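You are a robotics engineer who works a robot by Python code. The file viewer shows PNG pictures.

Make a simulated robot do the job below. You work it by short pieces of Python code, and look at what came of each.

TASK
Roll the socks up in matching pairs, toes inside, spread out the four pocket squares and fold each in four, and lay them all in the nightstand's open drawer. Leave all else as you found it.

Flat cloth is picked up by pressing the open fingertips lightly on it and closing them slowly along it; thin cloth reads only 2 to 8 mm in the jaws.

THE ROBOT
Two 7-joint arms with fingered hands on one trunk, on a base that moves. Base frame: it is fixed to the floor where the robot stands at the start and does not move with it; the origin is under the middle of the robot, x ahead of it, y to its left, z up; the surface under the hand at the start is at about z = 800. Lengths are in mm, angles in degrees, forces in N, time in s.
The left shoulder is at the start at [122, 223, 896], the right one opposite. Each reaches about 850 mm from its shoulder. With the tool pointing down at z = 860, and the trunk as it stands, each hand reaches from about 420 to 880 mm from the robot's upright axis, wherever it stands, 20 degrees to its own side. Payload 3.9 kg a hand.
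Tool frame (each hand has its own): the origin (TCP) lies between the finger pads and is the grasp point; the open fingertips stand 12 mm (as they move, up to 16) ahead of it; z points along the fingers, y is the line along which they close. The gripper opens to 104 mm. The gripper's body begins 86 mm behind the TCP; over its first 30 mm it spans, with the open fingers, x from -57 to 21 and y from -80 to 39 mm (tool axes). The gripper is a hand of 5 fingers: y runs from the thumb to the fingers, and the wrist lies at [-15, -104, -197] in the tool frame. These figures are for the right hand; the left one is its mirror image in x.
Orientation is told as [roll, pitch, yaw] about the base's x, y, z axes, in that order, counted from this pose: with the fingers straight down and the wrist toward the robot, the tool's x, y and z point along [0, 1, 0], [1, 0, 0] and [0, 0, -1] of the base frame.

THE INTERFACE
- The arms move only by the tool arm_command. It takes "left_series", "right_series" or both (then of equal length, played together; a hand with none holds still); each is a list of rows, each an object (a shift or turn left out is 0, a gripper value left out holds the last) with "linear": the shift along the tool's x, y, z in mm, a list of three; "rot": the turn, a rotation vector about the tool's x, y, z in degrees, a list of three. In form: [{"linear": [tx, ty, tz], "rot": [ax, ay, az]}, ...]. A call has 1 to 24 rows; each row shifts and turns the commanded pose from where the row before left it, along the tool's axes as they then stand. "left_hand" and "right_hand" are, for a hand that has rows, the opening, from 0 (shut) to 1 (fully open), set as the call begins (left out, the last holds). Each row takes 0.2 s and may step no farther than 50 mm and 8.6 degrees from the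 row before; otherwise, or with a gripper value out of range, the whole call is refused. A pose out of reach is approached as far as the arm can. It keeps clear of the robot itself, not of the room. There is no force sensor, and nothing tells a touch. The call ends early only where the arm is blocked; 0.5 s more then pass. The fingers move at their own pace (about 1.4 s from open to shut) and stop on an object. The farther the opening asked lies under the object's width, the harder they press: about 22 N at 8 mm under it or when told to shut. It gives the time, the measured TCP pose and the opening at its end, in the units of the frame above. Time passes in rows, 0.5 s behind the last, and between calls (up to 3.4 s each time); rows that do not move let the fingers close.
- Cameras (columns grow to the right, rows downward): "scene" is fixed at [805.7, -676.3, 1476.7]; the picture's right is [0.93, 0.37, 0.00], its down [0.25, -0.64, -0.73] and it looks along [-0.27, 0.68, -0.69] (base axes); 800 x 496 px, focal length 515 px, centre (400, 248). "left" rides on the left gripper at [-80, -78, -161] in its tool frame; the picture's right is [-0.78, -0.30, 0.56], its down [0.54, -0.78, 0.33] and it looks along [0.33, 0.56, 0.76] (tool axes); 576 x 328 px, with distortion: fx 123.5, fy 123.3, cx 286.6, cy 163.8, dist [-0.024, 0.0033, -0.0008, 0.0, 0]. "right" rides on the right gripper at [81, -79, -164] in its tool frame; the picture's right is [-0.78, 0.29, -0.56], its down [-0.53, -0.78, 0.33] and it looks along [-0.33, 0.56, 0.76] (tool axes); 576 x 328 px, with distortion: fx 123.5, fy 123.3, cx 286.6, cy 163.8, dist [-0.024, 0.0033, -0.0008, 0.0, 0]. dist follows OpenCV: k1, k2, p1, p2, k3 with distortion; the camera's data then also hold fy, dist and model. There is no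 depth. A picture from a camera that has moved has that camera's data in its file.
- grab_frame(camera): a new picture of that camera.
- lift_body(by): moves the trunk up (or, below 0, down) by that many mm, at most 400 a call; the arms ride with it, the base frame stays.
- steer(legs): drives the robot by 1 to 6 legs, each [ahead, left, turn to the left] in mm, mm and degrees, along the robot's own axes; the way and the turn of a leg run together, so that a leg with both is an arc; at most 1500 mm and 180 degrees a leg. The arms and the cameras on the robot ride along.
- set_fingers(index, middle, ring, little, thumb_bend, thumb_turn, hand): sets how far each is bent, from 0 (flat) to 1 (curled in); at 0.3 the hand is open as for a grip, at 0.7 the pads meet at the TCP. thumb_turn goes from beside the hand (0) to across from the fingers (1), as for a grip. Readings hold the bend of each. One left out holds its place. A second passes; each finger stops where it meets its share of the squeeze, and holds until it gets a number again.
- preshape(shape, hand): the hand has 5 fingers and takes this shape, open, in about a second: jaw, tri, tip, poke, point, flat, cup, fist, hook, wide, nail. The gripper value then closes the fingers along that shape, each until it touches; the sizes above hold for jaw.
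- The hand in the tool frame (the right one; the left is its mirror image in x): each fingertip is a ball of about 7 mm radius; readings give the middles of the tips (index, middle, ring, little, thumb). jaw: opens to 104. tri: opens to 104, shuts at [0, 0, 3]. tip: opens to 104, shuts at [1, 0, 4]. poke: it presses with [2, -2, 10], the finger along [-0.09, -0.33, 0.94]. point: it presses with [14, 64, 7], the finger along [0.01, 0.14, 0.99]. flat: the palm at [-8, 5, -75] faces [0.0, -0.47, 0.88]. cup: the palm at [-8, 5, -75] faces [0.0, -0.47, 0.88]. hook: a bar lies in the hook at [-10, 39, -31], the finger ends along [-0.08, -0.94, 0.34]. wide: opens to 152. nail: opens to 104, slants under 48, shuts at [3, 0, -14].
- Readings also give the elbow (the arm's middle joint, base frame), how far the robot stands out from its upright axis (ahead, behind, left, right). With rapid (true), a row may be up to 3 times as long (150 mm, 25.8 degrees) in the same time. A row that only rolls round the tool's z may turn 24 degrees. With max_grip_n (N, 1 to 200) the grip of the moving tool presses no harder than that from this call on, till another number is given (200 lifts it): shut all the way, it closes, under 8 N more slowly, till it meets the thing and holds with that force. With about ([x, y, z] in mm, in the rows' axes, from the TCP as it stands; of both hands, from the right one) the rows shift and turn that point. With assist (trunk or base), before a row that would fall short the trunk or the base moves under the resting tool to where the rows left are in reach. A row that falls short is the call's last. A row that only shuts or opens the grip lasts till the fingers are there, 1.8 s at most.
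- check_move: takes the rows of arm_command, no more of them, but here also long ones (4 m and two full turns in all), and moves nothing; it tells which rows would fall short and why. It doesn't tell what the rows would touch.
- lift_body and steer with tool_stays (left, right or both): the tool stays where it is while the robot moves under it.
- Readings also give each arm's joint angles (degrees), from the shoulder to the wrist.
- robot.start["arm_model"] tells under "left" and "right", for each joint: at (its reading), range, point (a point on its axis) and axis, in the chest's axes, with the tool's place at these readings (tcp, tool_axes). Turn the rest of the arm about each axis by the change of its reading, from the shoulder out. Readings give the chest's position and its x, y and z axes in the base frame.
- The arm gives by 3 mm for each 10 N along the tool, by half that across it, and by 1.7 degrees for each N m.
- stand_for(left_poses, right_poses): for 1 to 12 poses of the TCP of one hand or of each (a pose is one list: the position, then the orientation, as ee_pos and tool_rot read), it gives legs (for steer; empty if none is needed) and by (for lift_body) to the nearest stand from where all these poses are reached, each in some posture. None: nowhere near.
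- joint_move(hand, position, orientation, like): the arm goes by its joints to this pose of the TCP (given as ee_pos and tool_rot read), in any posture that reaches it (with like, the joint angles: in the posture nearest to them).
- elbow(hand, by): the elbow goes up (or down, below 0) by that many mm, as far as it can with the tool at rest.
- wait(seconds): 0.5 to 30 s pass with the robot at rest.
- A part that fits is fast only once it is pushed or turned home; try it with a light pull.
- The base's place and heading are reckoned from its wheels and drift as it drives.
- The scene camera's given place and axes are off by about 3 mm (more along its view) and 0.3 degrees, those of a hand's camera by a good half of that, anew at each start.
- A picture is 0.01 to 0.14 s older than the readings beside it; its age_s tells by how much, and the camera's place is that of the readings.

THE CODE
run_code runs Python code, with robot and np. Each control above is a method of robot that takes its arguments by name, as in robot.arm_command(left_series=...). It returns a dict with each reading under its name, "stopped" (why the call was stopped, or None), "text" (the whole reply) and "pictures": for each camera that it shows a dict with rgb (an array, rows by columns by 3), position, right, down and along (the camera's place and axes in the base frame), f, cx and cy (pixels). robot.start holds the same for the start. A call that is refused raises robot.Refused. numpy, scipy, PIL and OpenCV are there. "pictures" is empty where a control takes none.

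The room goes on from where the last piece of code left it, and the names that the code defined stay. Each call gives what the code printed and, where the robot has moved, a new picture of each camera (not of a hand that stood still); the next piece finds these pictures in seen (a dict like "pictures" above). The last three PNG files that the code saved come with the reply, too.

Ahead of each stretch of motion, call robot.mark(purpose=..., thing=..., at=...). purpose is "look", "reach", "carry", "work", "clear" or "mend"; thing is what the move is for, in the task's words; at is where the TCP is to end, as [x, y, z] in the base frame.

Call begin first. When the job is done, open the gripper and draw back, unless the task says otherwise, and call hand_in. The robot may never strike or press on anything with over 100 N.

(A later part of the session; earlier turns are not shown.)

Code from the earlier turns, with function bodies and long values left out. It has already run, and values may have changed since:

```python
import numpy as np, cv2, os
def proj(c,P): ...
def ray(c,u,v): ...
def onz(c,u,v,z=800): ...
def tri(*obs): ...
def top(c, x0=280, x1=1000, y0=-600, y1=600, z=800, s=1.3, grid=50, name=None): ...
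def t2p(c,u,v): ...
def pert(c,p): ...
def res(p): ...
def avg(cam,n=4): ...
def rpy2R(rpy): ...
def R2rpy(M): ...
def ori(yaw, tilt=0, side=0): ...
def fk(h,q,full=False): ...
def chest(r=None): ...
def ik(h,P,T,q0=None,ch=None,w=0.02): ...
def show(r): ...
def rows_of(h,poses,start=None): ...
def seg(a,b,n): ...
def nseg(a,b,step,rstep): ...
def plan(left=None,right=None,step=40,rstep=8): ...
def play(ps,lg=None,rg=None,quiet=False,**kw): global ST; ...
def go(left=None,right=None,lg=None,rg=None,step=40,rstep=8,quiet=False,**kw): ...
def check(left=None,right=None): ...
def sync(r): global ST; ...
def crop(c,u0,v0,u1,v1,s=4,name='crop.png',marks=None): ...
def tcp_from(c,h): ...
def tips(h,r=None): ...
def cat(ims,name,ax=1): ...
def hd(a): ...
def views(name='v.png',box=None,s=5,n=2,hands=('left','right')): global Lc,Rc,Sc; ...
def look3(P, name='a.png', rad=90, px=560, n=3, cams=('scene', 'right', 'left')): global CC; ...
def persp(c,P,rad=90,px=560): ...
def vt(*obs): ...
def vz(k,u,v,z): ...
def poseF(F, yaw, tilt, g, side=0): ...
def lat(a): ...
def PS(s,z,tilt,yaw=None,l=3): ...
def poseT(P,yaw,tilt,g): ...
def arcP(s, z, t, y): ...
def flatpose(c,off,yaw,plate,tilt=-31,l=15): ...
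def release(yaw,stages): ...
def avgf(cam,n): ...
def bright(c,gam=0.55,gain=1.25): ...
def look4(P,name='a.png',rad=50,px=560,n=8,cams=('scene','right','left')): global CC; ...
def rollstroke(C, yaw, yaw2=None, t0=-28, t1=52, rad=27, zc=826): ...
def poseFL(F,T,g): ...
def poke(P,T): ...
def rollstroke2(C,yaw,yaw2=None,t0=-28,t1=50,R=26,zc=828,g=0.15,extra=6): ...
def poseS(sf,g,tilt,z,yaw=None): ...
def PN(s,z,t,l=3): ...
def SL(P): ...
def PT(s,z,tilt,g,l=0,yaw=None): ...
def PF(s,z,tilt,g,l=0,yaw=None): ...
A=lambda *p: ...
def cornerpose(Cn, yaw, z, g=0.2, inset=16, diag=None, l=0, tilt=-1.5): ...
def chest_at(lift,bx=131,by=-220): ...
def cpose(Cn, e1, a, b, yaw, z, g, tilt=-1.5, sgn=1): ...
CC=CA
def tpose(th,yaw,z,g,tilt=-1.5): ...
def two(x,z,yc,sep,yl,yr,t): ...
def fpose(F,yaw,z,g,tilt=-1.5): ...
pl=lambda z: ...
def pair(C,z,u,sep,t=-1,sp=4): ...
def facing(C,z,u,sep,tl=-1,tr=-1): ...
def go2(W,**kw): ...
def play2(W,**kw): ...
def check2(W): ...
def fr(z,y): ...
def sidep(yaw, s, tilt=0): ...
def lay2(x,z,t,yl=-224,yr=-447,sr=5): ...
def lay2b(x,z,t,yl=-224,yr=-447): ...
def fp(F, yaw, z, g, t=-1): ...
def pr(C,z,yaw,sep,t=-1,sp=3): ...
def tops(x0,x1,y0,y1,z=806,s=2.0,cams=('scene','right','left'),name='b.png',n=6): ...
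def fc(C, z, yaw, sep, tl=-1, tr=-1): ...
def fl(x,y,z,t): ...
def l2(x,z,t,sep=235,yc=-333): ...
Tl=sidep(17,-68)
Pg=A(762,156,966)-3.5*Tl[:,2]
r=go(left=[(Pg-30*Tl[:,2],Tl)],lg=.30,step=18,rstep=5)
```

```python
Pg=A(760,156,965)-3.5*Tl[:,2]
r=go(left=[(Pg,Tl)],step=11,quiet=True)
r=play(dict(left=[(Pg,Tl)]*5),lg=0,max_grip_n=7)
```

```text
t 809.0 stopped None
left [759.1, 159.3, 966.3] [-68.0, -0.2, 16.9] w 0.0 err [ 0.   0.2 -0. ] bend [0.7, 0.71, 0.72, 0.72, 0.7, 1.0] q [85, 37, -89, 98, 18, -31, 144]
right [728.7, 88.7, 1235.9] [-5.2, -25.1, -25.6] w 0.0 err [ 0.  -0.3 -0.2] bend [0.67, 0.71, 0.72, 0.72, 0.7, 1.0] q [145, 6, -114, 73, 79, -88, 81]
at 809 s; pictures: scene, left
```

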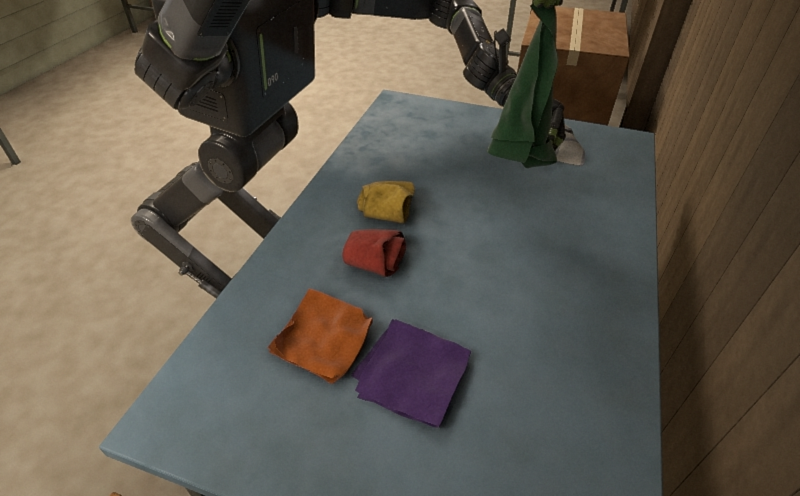

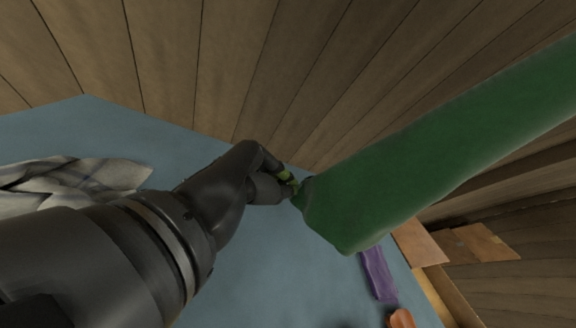

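```python
look4(A(762,150,965),rad=60,px=640); print(tips('left').round(0))
```

```text
[[765. 154. 971.]
 [761. 160. 954.]
 [756. 169. 940.]
 [753. 185. 932.]
 [755. 154. 965.]]
at 809 s; pictures: a.png
```

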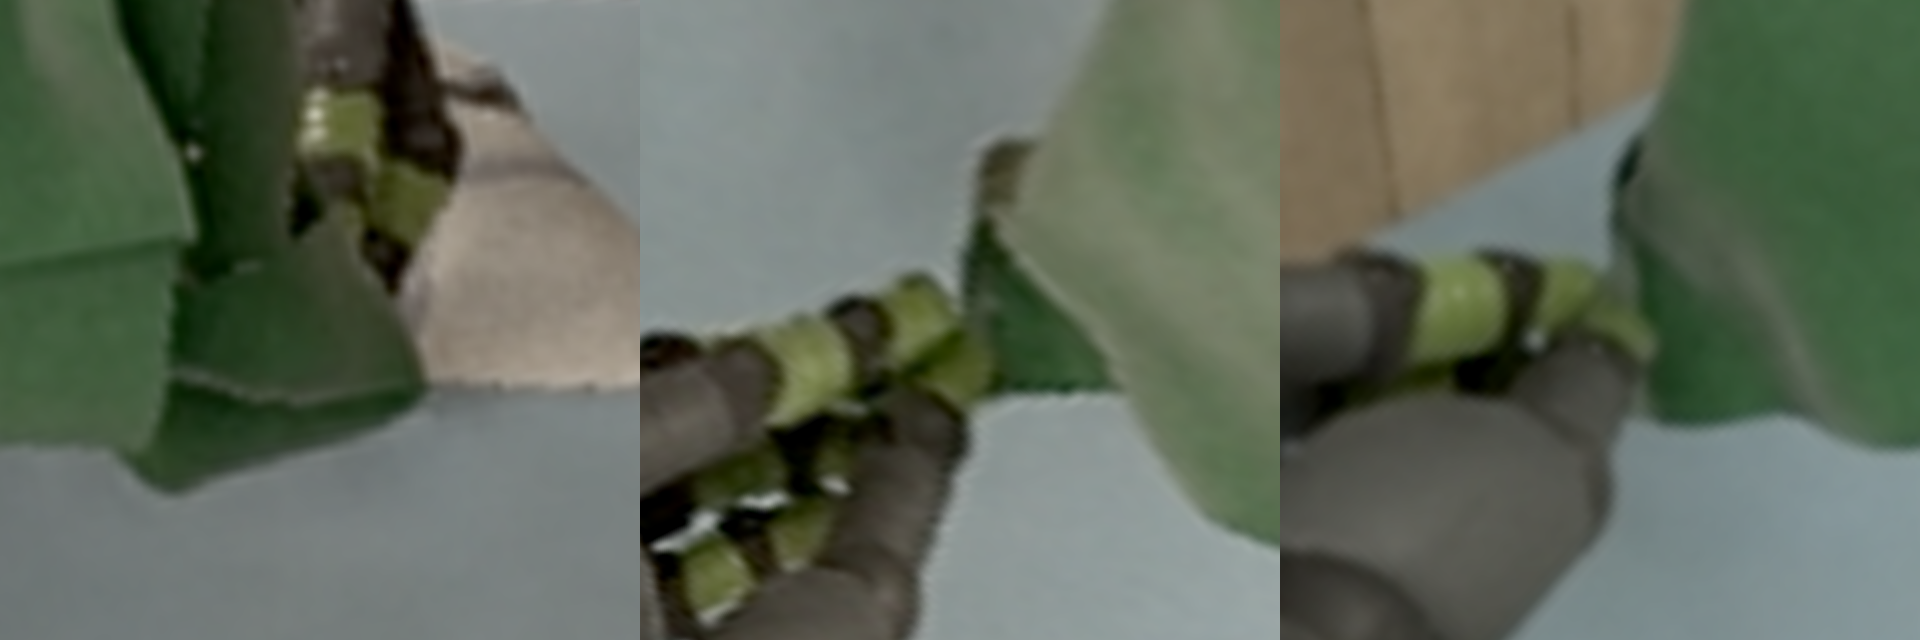

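```python
robot.mark(purpose='work',thing='green pocket square',at=[745,262,975])
Tl2=sidep(10,-70)
r=go(left=[(A(745,262,975),Tl2)],step=14,rstep=4,quiet=True); print(r['left_elbow'])
print(np.linalg.norm(tips('left')[4]-tips('right')[4]))
```

```text
[394.0, 635.0, 1094.0]
306.28364858178605
at 811 s; pictures: scene, left
```

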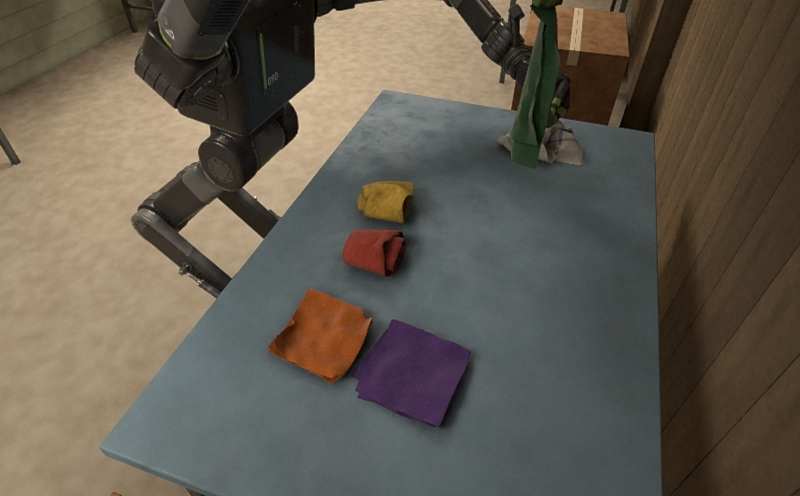

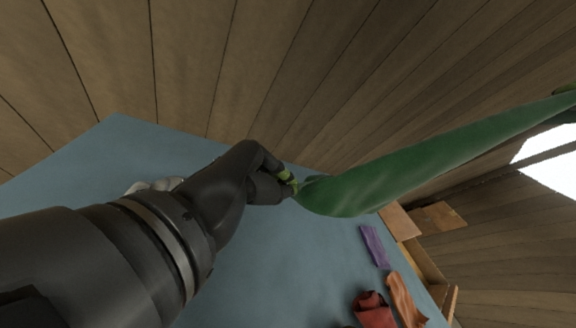

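```python
look4(A(750,215,1000),rad=110,px=640)
```

```text
at 812 s; pictures: a.png
```

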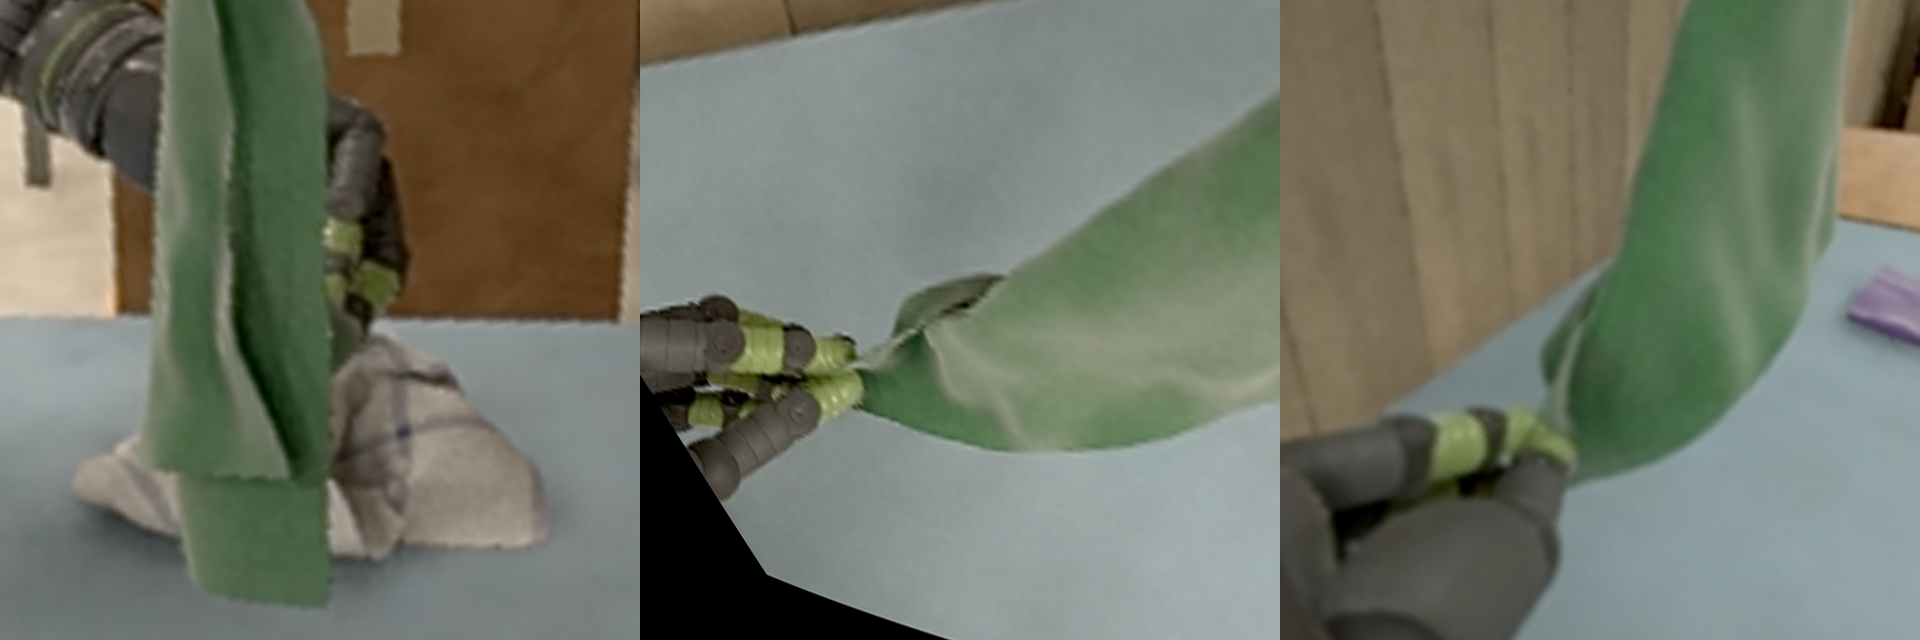

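```python
look4(A(740,150,1080),rad=190,px=660,n=12)
```

```text
at 812 s; pictures: a.png
```

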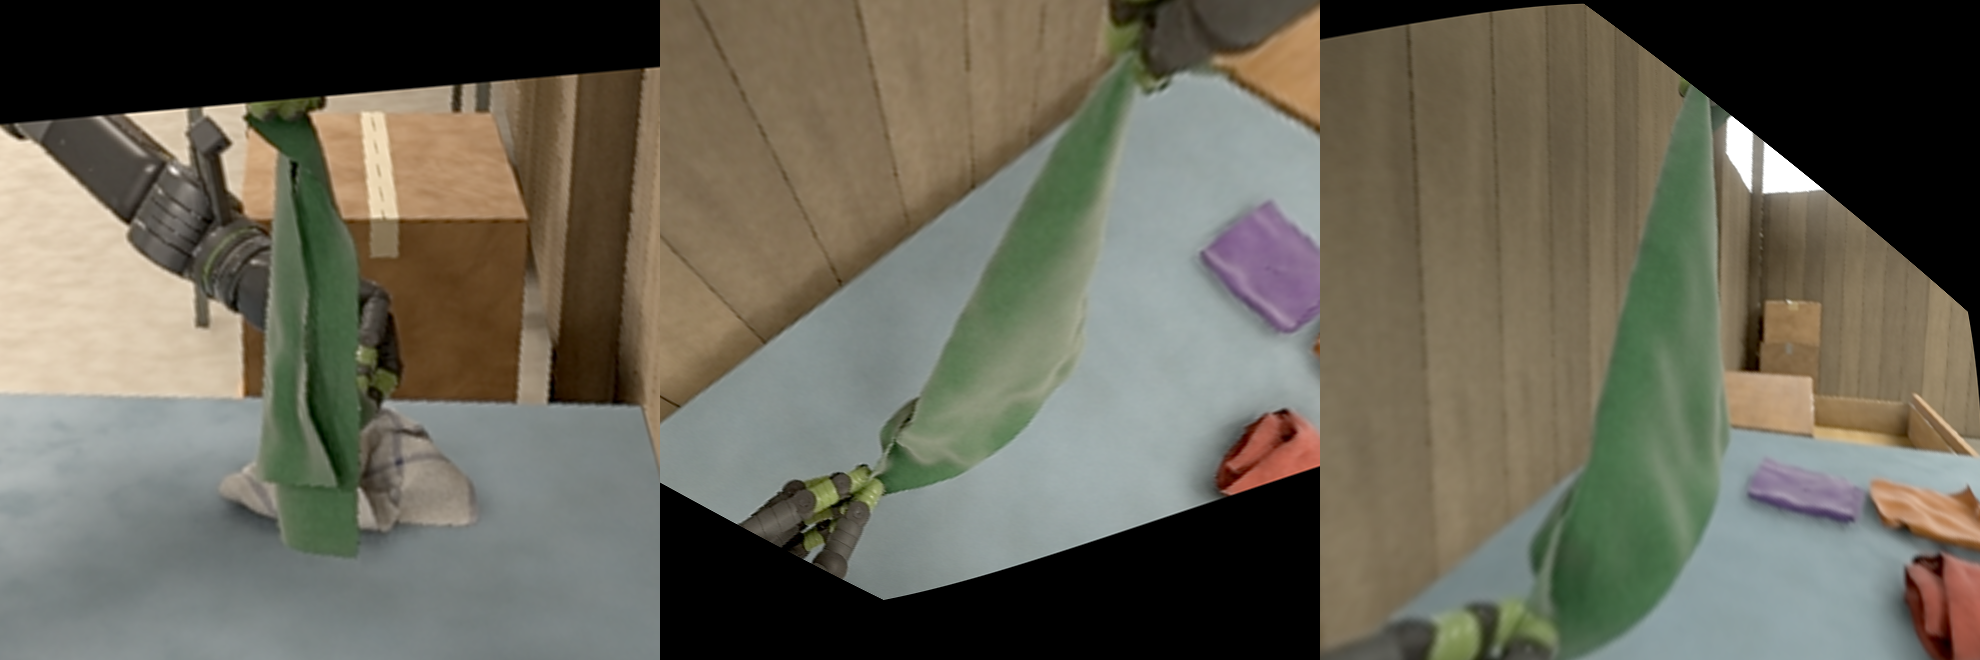

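```python
Rp=tips('right')[4]; Gp=tips('left')[4]
for nm,p in (('a',(338,487)),('b',(357,557)),('a2',(258,478)),('b2',(283,545))):
    print(nm)
    for z in (940,960,980,1000,1020,1040,1060):
        P=vz('scene',*p,z); print('  ',P,round(np.linalg.norm(P-Rp)),round(np.linalg.norm(P-Gp)))
print(vt(('right',905,440),('left',1575,560)))
c=CC['scene']
crop(c,490,0,590,180,8,'b.png')
```

```text
a
   [740.6 208.1 940. ] 313 59
   [743. 175. 960.] 283 83
   [745.4 142.  980. ] 255 115
   [ 747.9  109.  1000. ] 231 151
   [ 750.3   75.9 1020. ] 211 187
   [ 752.8   42.9 1040. ] 197 225
   [ 755.2    9.8 1060. ] 189 262
b
   [758.  128.3 940. ] 294 134
   [759.8  98.2 960. ] 271 161
   [761.6  68.2 980. ] 253 190
   [ 763.4   38.1 1000. ] 238 222
   [ 765.1    8.1 1020. ] 228 255
   [ 766.9  -22.  1040. ] 223 288
   [ 768.7  -52.  1060. ] 225 322
a2
   [687.7 215.2 940. ] 317 75
   [692.1 181.9 960. ] 286 91
   [696.5 148.6 980. ] 258 117
   [ 700.9  115.3 1000. ] 232 150
   [ 705.3   82.  1020. ] 210 185
   [ 709.7   48.7 1040. ] 194 221
   [ 714.2   15.4 1060. ] 185 258
b2
   [712.3 137.7 940. ] 293 127
   [715.8 107.3 960. ] 270 152
   [719.3  76.9 980. ] 249 182
   [ 722.8   46.5 1000. ] 233 213
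   [ 726.3   16.1 1020. ] 222 246
   [ 729.8  -14.3 1040. ] 216 280
   [ 733.3  -44.7 1060. ] 216 314
(array([748.3, 221.6, 982.6]), [1.7, 1.7])
at 812 s; pictures: b.png
```

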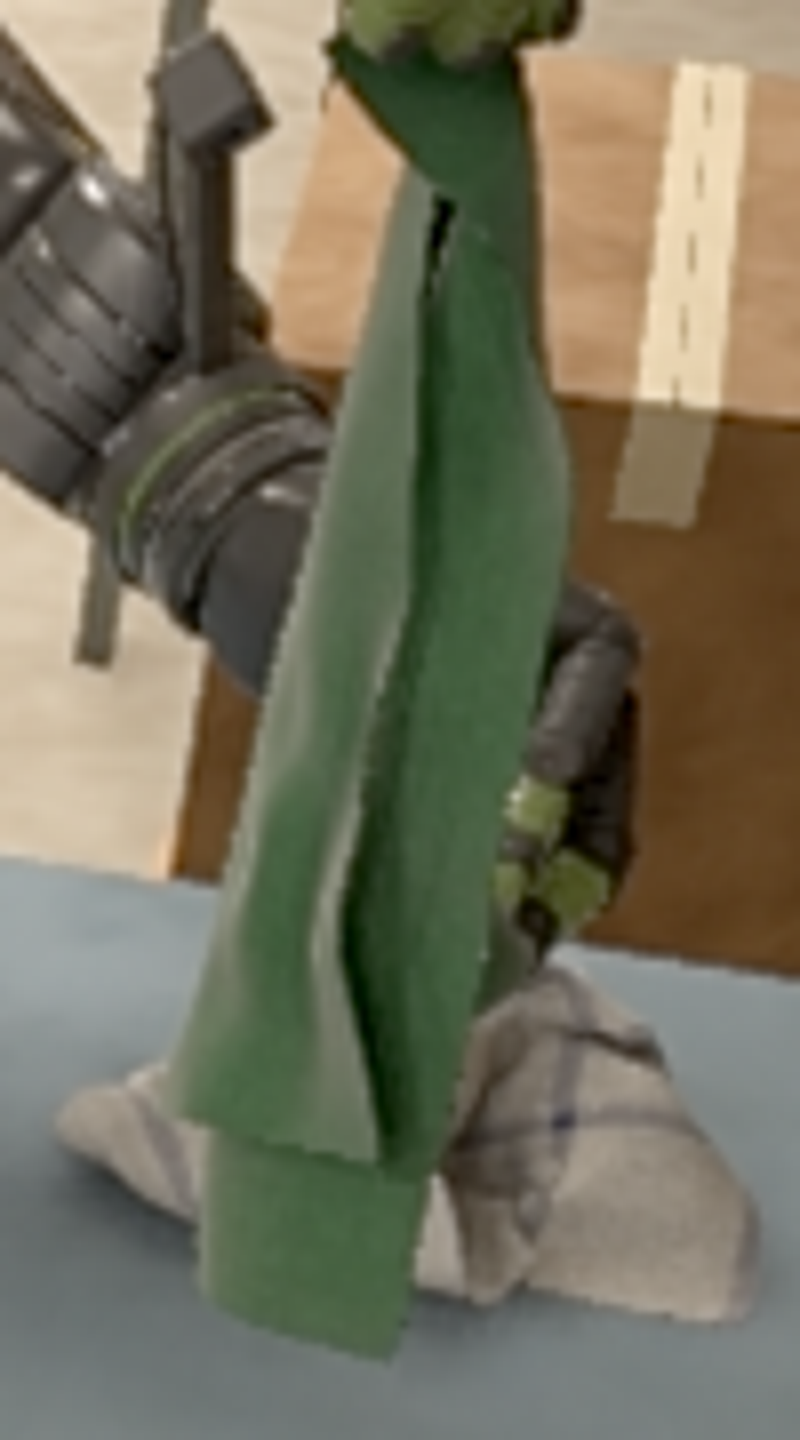

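```python
look4(A(748,222,983),rad=50,px=800,n=16,cams=('right','left'))
```

```text
at 812 s; pictures: a.png
```

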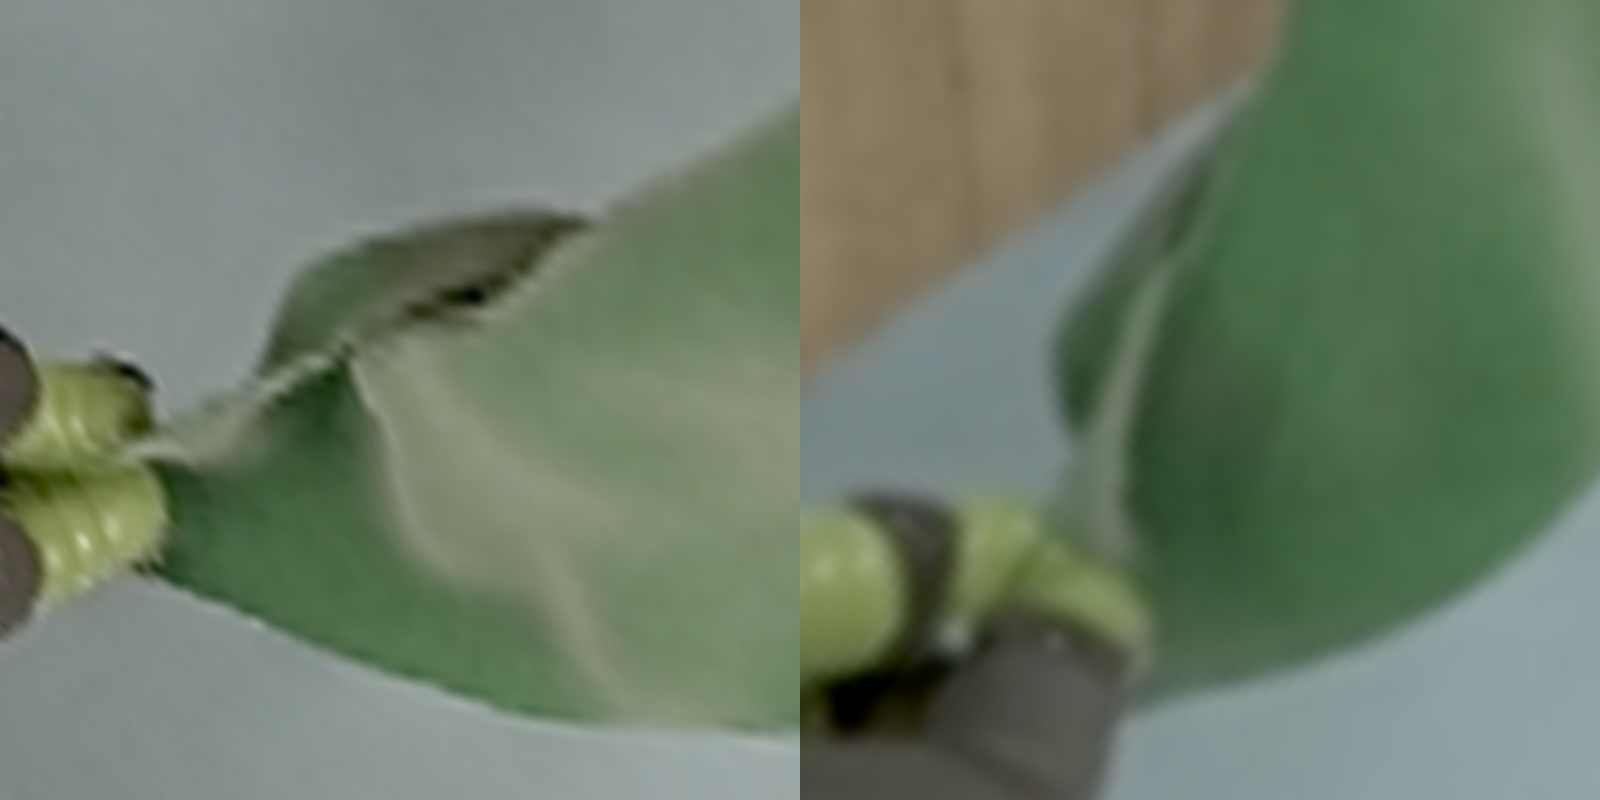

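```python
print(vt(('right',350,348),('left',1165,265)))
robot.mark(purpose='work',thing='green pocket square',at=[742,292,966])
r=go(left=[(A(742,292,966),Tl2)],step=5,rstep=4)
print(r['left_elbow'],np.linalg.norm(tips('left')[4]-tips('right')[4]))
```

```text
(array([ 748.8,  227.9, 1004.8]), [0.1, 0.1])
t 814.1 stopped None
left [742.2, 292.4, 965.9] [-70.1, 0.0, 9.9] w 0.0 err [ 0.2  0.4 -0.1] bend [0.7, 0.71, 0.72, 0.72, 0.7, 1.0] q [96, 56, -104, 98, 30, -2, 136]
right [728.6, 89.1, 1235.9] [-5.2, -25.1, -25.6] w 0.0 err [-0.1  0.1 -0.2] bend [0.67, 0.71, 0.72, 0.72, 0.7, 1.0] q [145, 6, -114, 73, 79, -88, 81]
[379.0, 648.0, 1097.0] 330.4895972964462
at 814 s; pictures: scene, left
```

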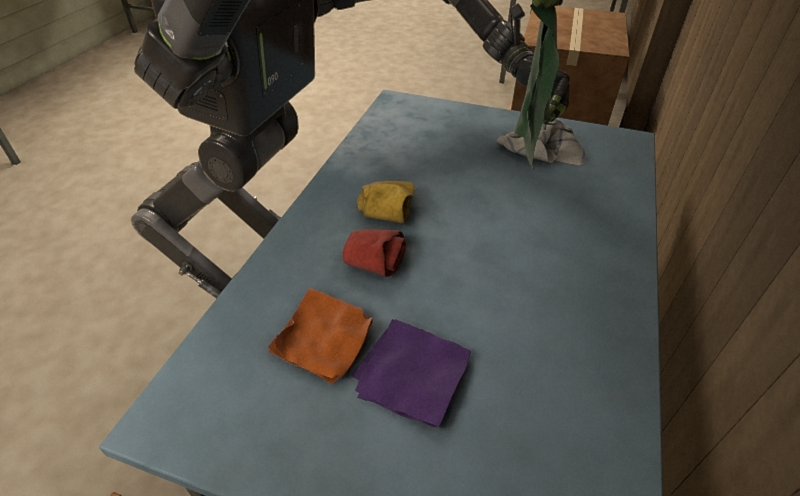

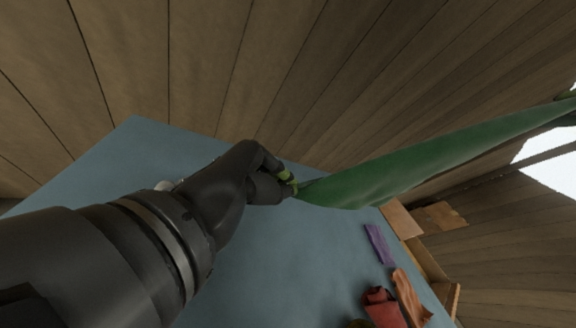

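```python
look4(A(745,240,1010),rad=110,px=640)
```

```text
at 815 s; pictures: a.png
```

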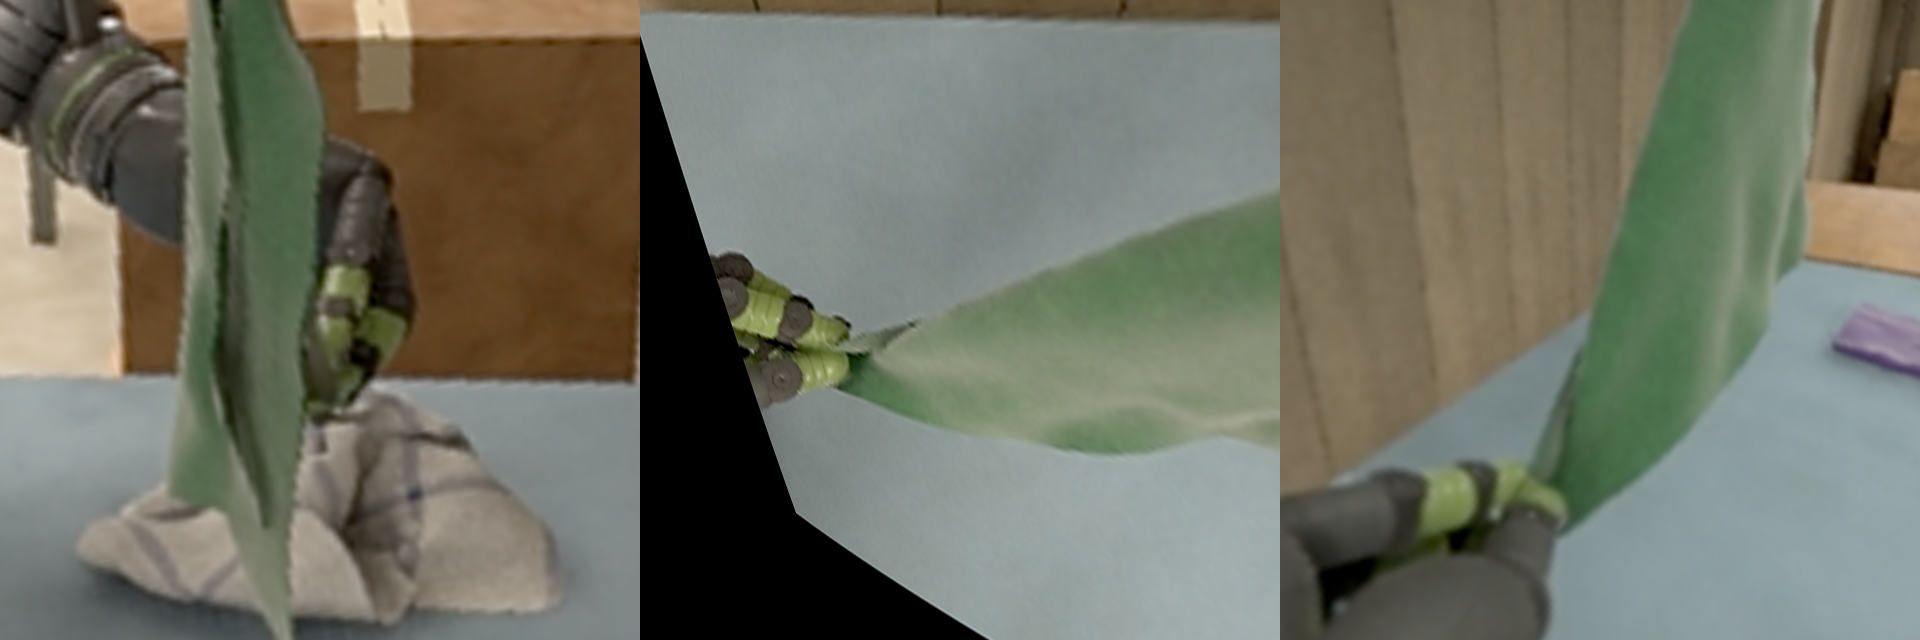

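```python
look4(A(735,90,1010),rad=110,px=640,n=12,name='b.png')
CB=dict(CC)
look4(A(728,85,1215),rad=70,px=640,n=12,name='c.png')
CC=CB
```

```text
at 815 s; pictures: b.png, c.png
```

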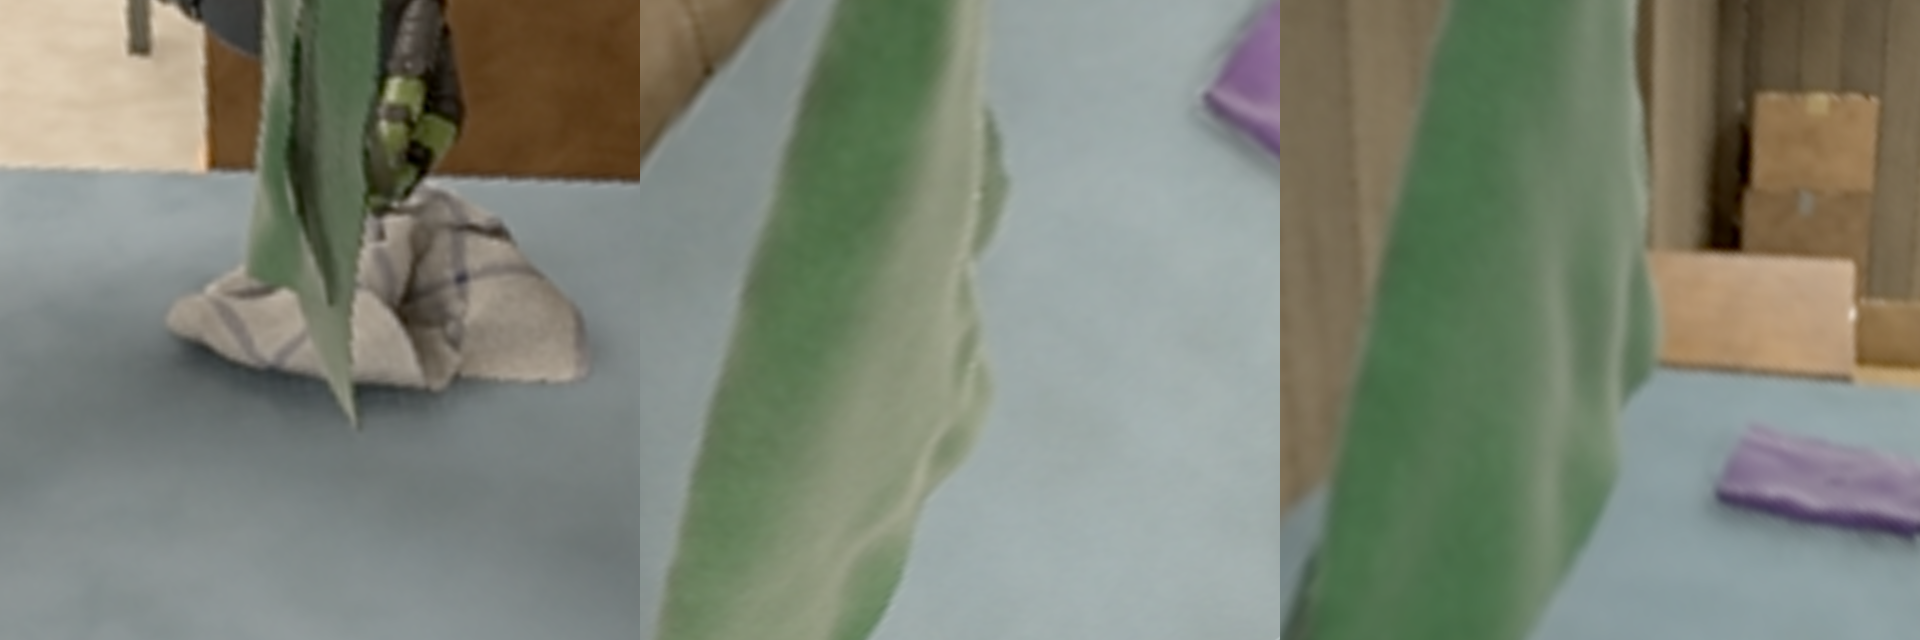

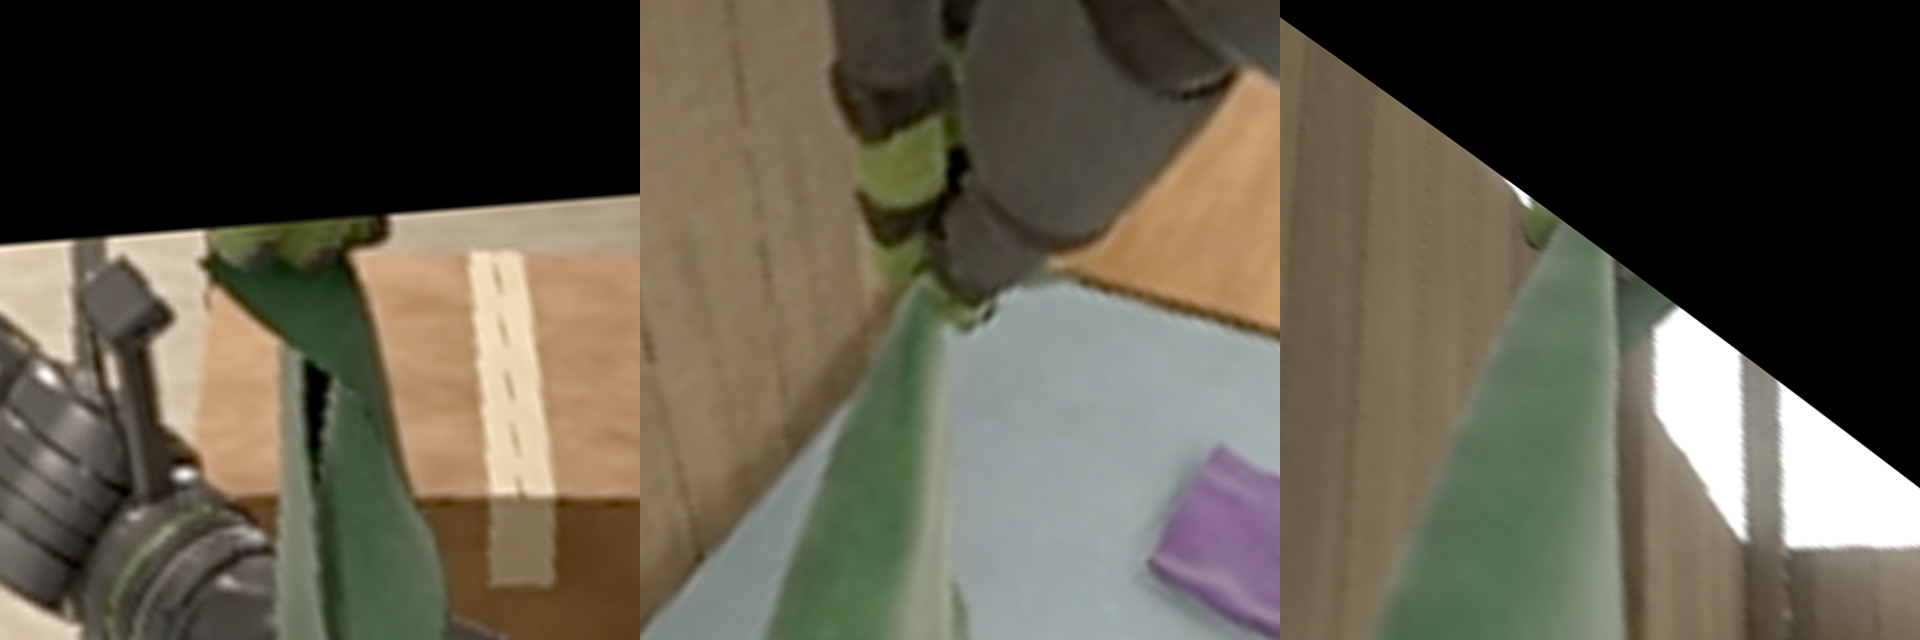

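```python
Rp=tips('right')[4]; Gp=tips('left')[4]
for a in ((357,430),(330,305),(247,275)):
    for b in ((1655,370),(1618,470)):
        P,e=vt(('scene',)+a,('left',)+b); print(a,b,P,e,round(np.linalg.norm(P-Rp)),round(np.linalg.norm(P-Gp)))
for b in ((1008,185),(992,400),(970,460)):
    P,e=vt(('scene',357,430),('right',)+b); print(b,P,e,round(np.linalg.norm(P-Rp)),round(np.linalg.norm(P-Gp)))
    P,e=vt(('scene',330,305),('right',)+b); print(b,P,e,round(np.linalg.norm(P-Rp)),round(np.linalg.norm(P-Gp)))
```

```text
(357, 430) (1655, 370) [737.   56.5 984.1] [13.8, 13.8] 247 232
(357, 430) (1618, 470) [737.4  95.6 958.7] [10.4, 10.4] 271 192
(330, 305) (1655, 370) [ 724.   109.4 1001.3] [12.9, 12.9] 229 182
(330, 305) (1618, 470) [723.7 144.5 980.7] [10.1, 10.1] 254 144
(247, 275) (1655, 370) [ 706.2  126.1 1005.6] [0.8, 0.8] 227 169
(247, 275) (1618, 470) [705.2 159.9 986.6] [4.0, 4.0] 253 133
(1008, 185) [ 751.8   30.5 1004.8] [0.7, 0.7] 233 260
(1008, 185) [ 741.1   51.2 1039.2] [0.8, 0.8] 194 248
(992, 400) [734.   92.7 960.3] [14.0, 14.0] 269 195
(992, 400) [ 724.4  108.2 1002.4] [12.6, 12.6] 227 183
(970, 460) [731.7 113.5 946.4] [14.8, 14.8] 284 175
(970, 460) [722.1 127.1 991. ] [13.2, 13.2] 241 163
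at 815 s; pictures: none, as the robot has not moved
```

```python
W=[((A(775,225,950),sidep(6,-74)),(A(705,82,1236),sidep(-24,-5,-25))),
   ((A(785,150,945),sidep(2,-78)),(A(680,74,1236),sidep(-20,-5,-25))),
   ((A(755,100,932),sidep(0,-80)),(A(668,70,1236),sidep(-17,-5,-25)))]
for w in W: print(np.linalg.norm(w[0][0]-w[1][0]).round(),ik('left',*w[0]),ik('right',*w[1]))
print(check2(W))
```

```text
327.0 (array([ 88.,  43., -98.,  85.,  33.,   2., 132.]), 0.0, 0.0, array([ 427.,  598., 1064.])) (array([ 146.,   12., -111.,   81.,   77.,  -88.,   81.]), 0.0, 0.0, array([ 380., -104., 1346.]))
319.0 (array([ 84.,  32., -94.,  76.,  33.,   5., 131.]), 0.0, 0.0, array([ 458.,  544., 1039.])) (array([ 148.,   17., -109.,   90.,   77.,  -88.,   81.]), 0.0, 0.0, array([ 367., -134., 1349.]))
318.0 (array([ 75.,  28., -85.,  80.,  27.,  -1., 129.]), 0.0, 0.0, array([455., 524., 997.])) (array([ 148.,   20., -107.,   94.,   76.,  -87.,   81.]), 0.0, 0.0, array([ 361., -151., 1347.]))
every row is in reach
left fingertips at the last pose, as now bent (base frame): [[759.0, 95.0, 937.0], [758.0, 98.0, 920.0], [755.0, 105.0, 904.0], [757.0, 120.0, 892.0], [749.0, 96.0, 931.0]]
right fingertips at the last pose, as now bent (base frame): [[675.0, 74.0, 1233.0], [668.0, 58.0, 1235.0], [659.0, 44.0, 1239.0], [652.0, 31.0, 1252.0], [664.0, 70.0, 1229.0]]
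True
at 815 s; pictures: scene
```

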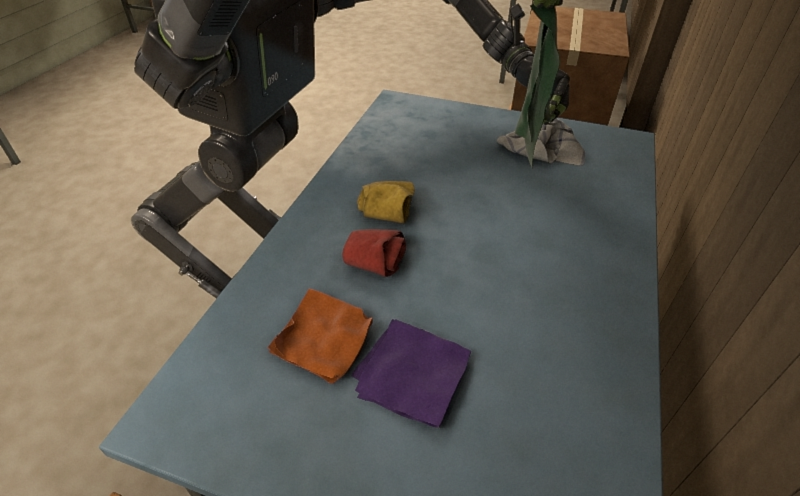

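```python
robot.mark(purpose='work',thing='green pocket square',at=[755,100,932])
r=go2(W,step=22,rstep=4); print(r['left_elbow'])
robot.wait(seconds=0.8)
```

```text
t 817.9 stopped None
left [755.6, 100.2, 931.1] [-80.0, 0.1, 0.0] w 0.0 err [ 0.6  0.2 -0.9] bend [0.7, 0.71, 0.72, 0.72, 0.7, 1.0] q [75, 28, -84, 80, 29, -1, 127]
right [668.1, 69.1, 1235.5] [-5.6, -24.9, -14.3] w 0.0 err [ 0.1 -0.9 -0.5] bend [0.67, 0.71, 0.72, 0.72, 0.7, 1.0] q [152, 20, -111, 94, 79, -84, 81]
[455.0, 525.0, 996.0]
at 819 s; pictures: scene, right, left
```

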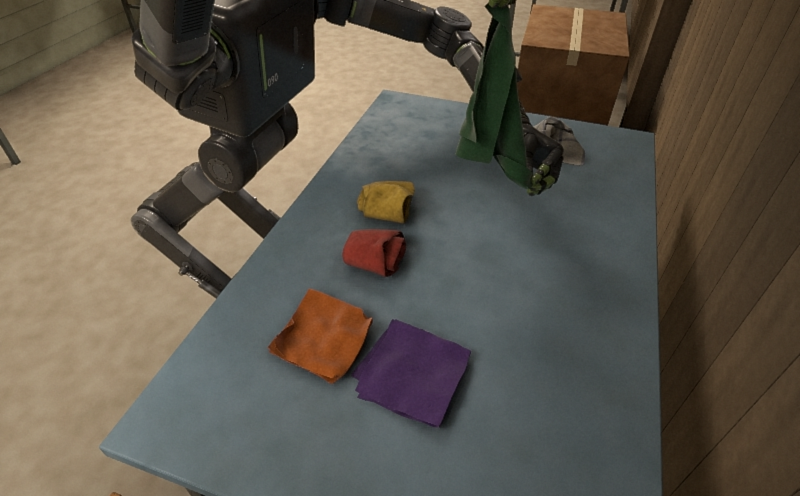

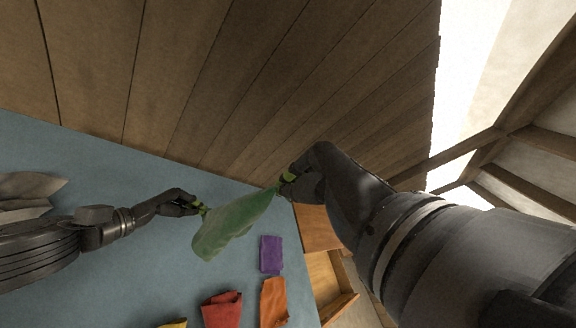

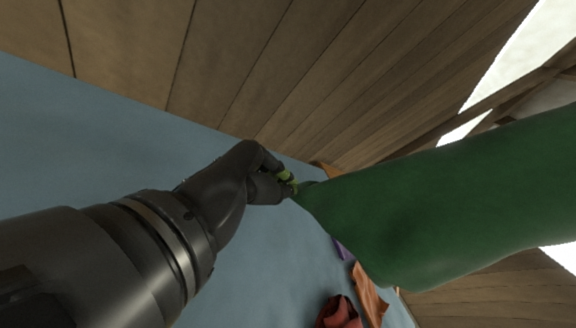

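```python
look4(A(680,70,1060),rad=190,px=640,n=8)
```

```text
at 819 s; pictures: a.png
```

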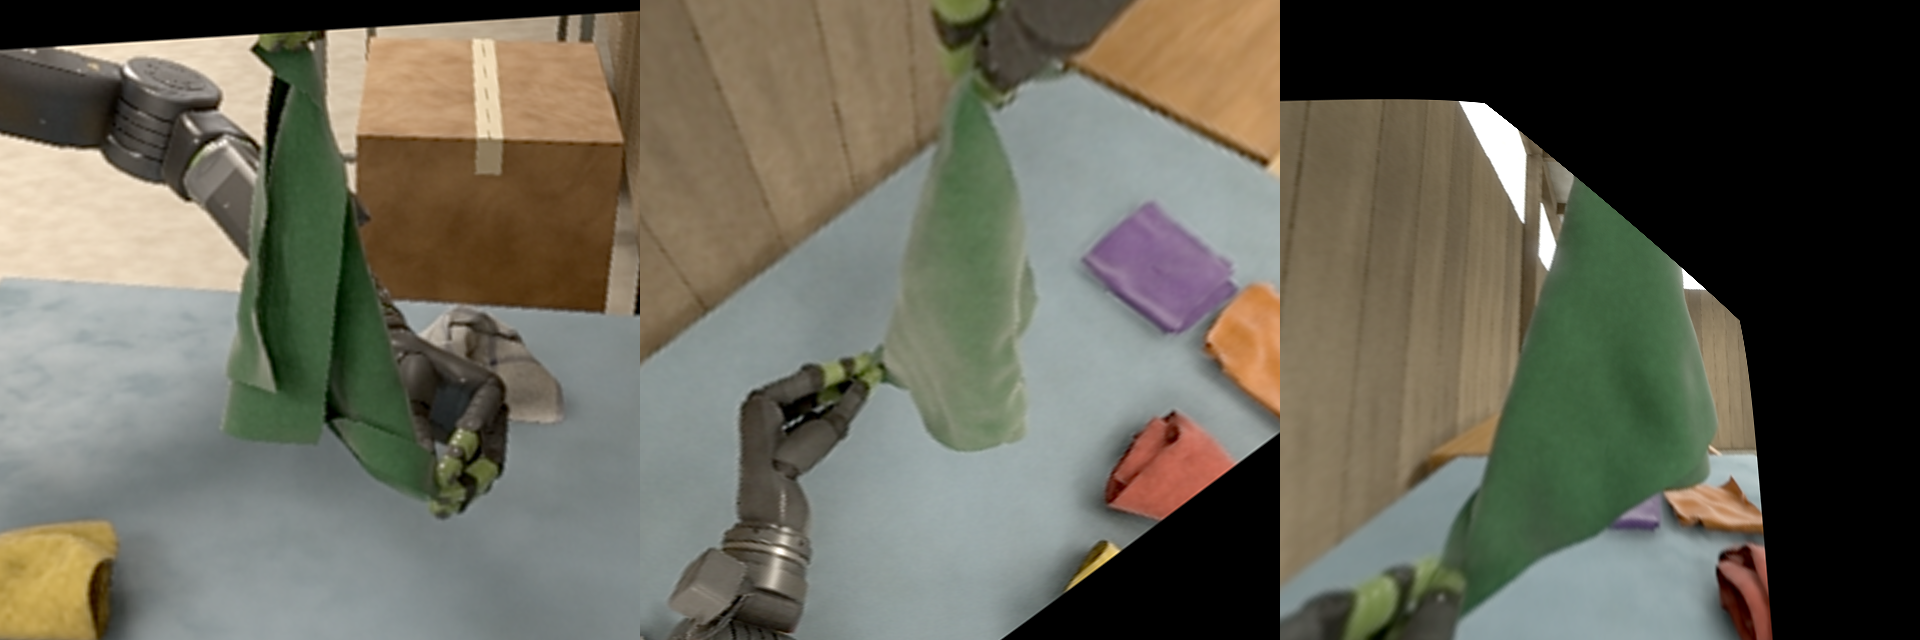

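```python
c=bright(avgf('scene',16),0.6,1.3)
crop(c,445,70,565,205,10,'b.png')
```

```text
at 819 s; pictures: b.png
```

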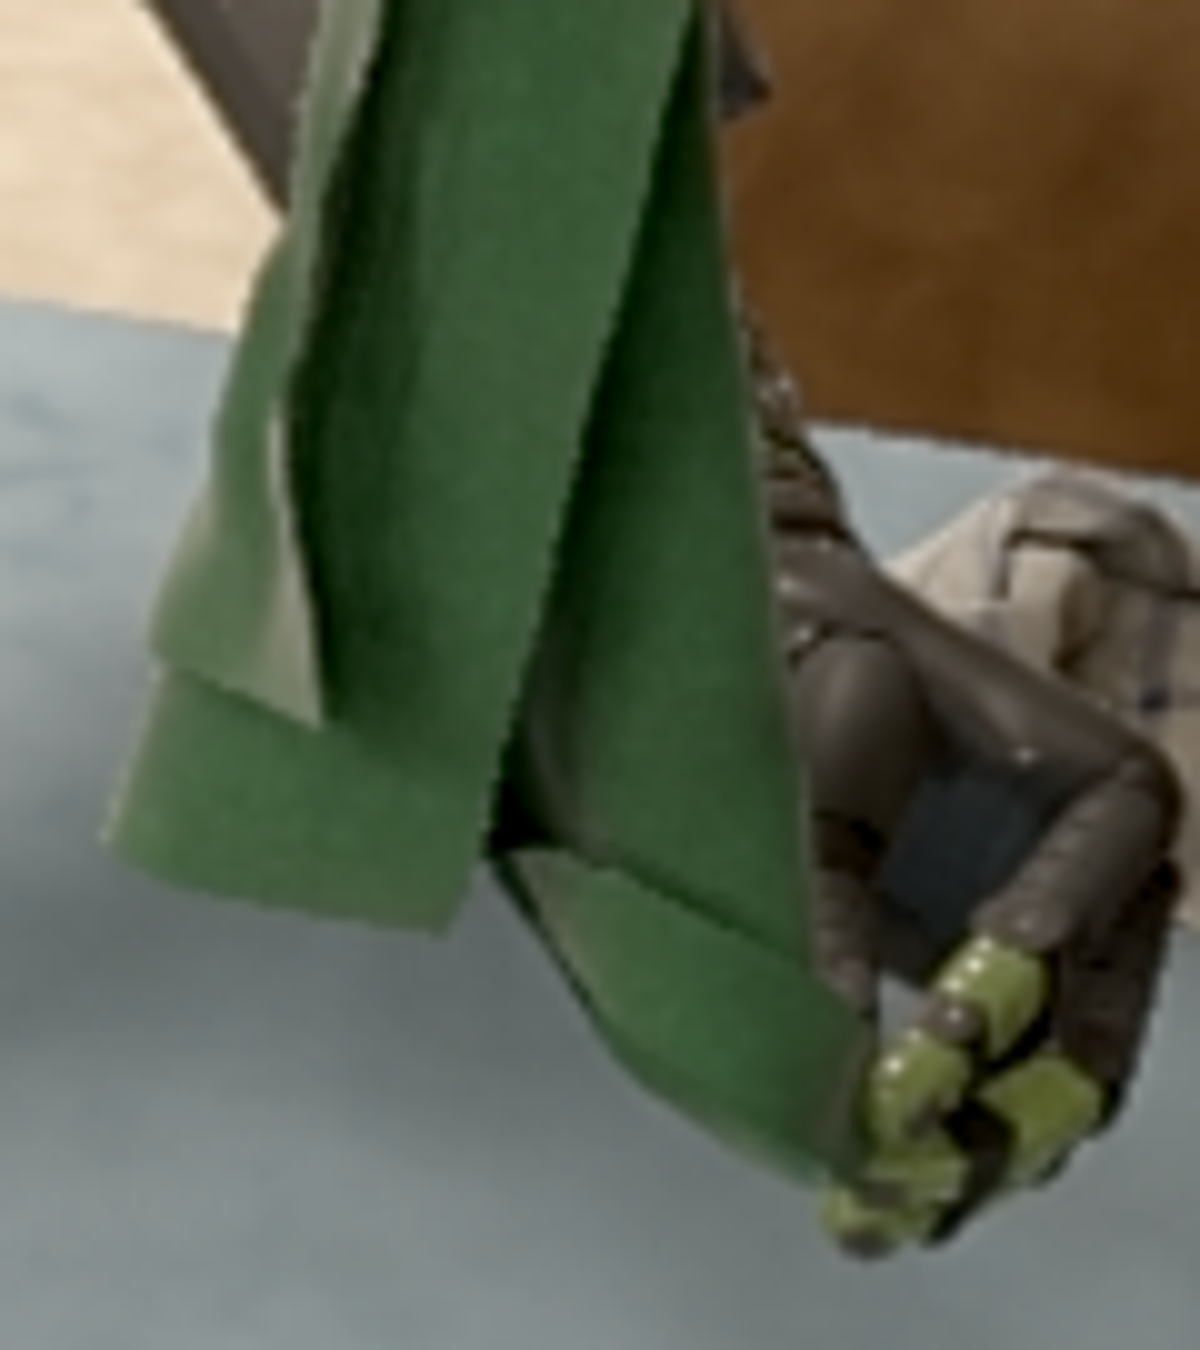

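```python
look4(A(665,50,1000),rad=90,px=640,n=12)
Rp=tips('right')[4]; Gp=tips('left')[4]; print(Rp,Gp)
```

```text
[ 663.92714412   68.45788326 1228.66882441] [749.89879639  96.26076899 930.41535672]
at 819 s; pictures: a.png
```

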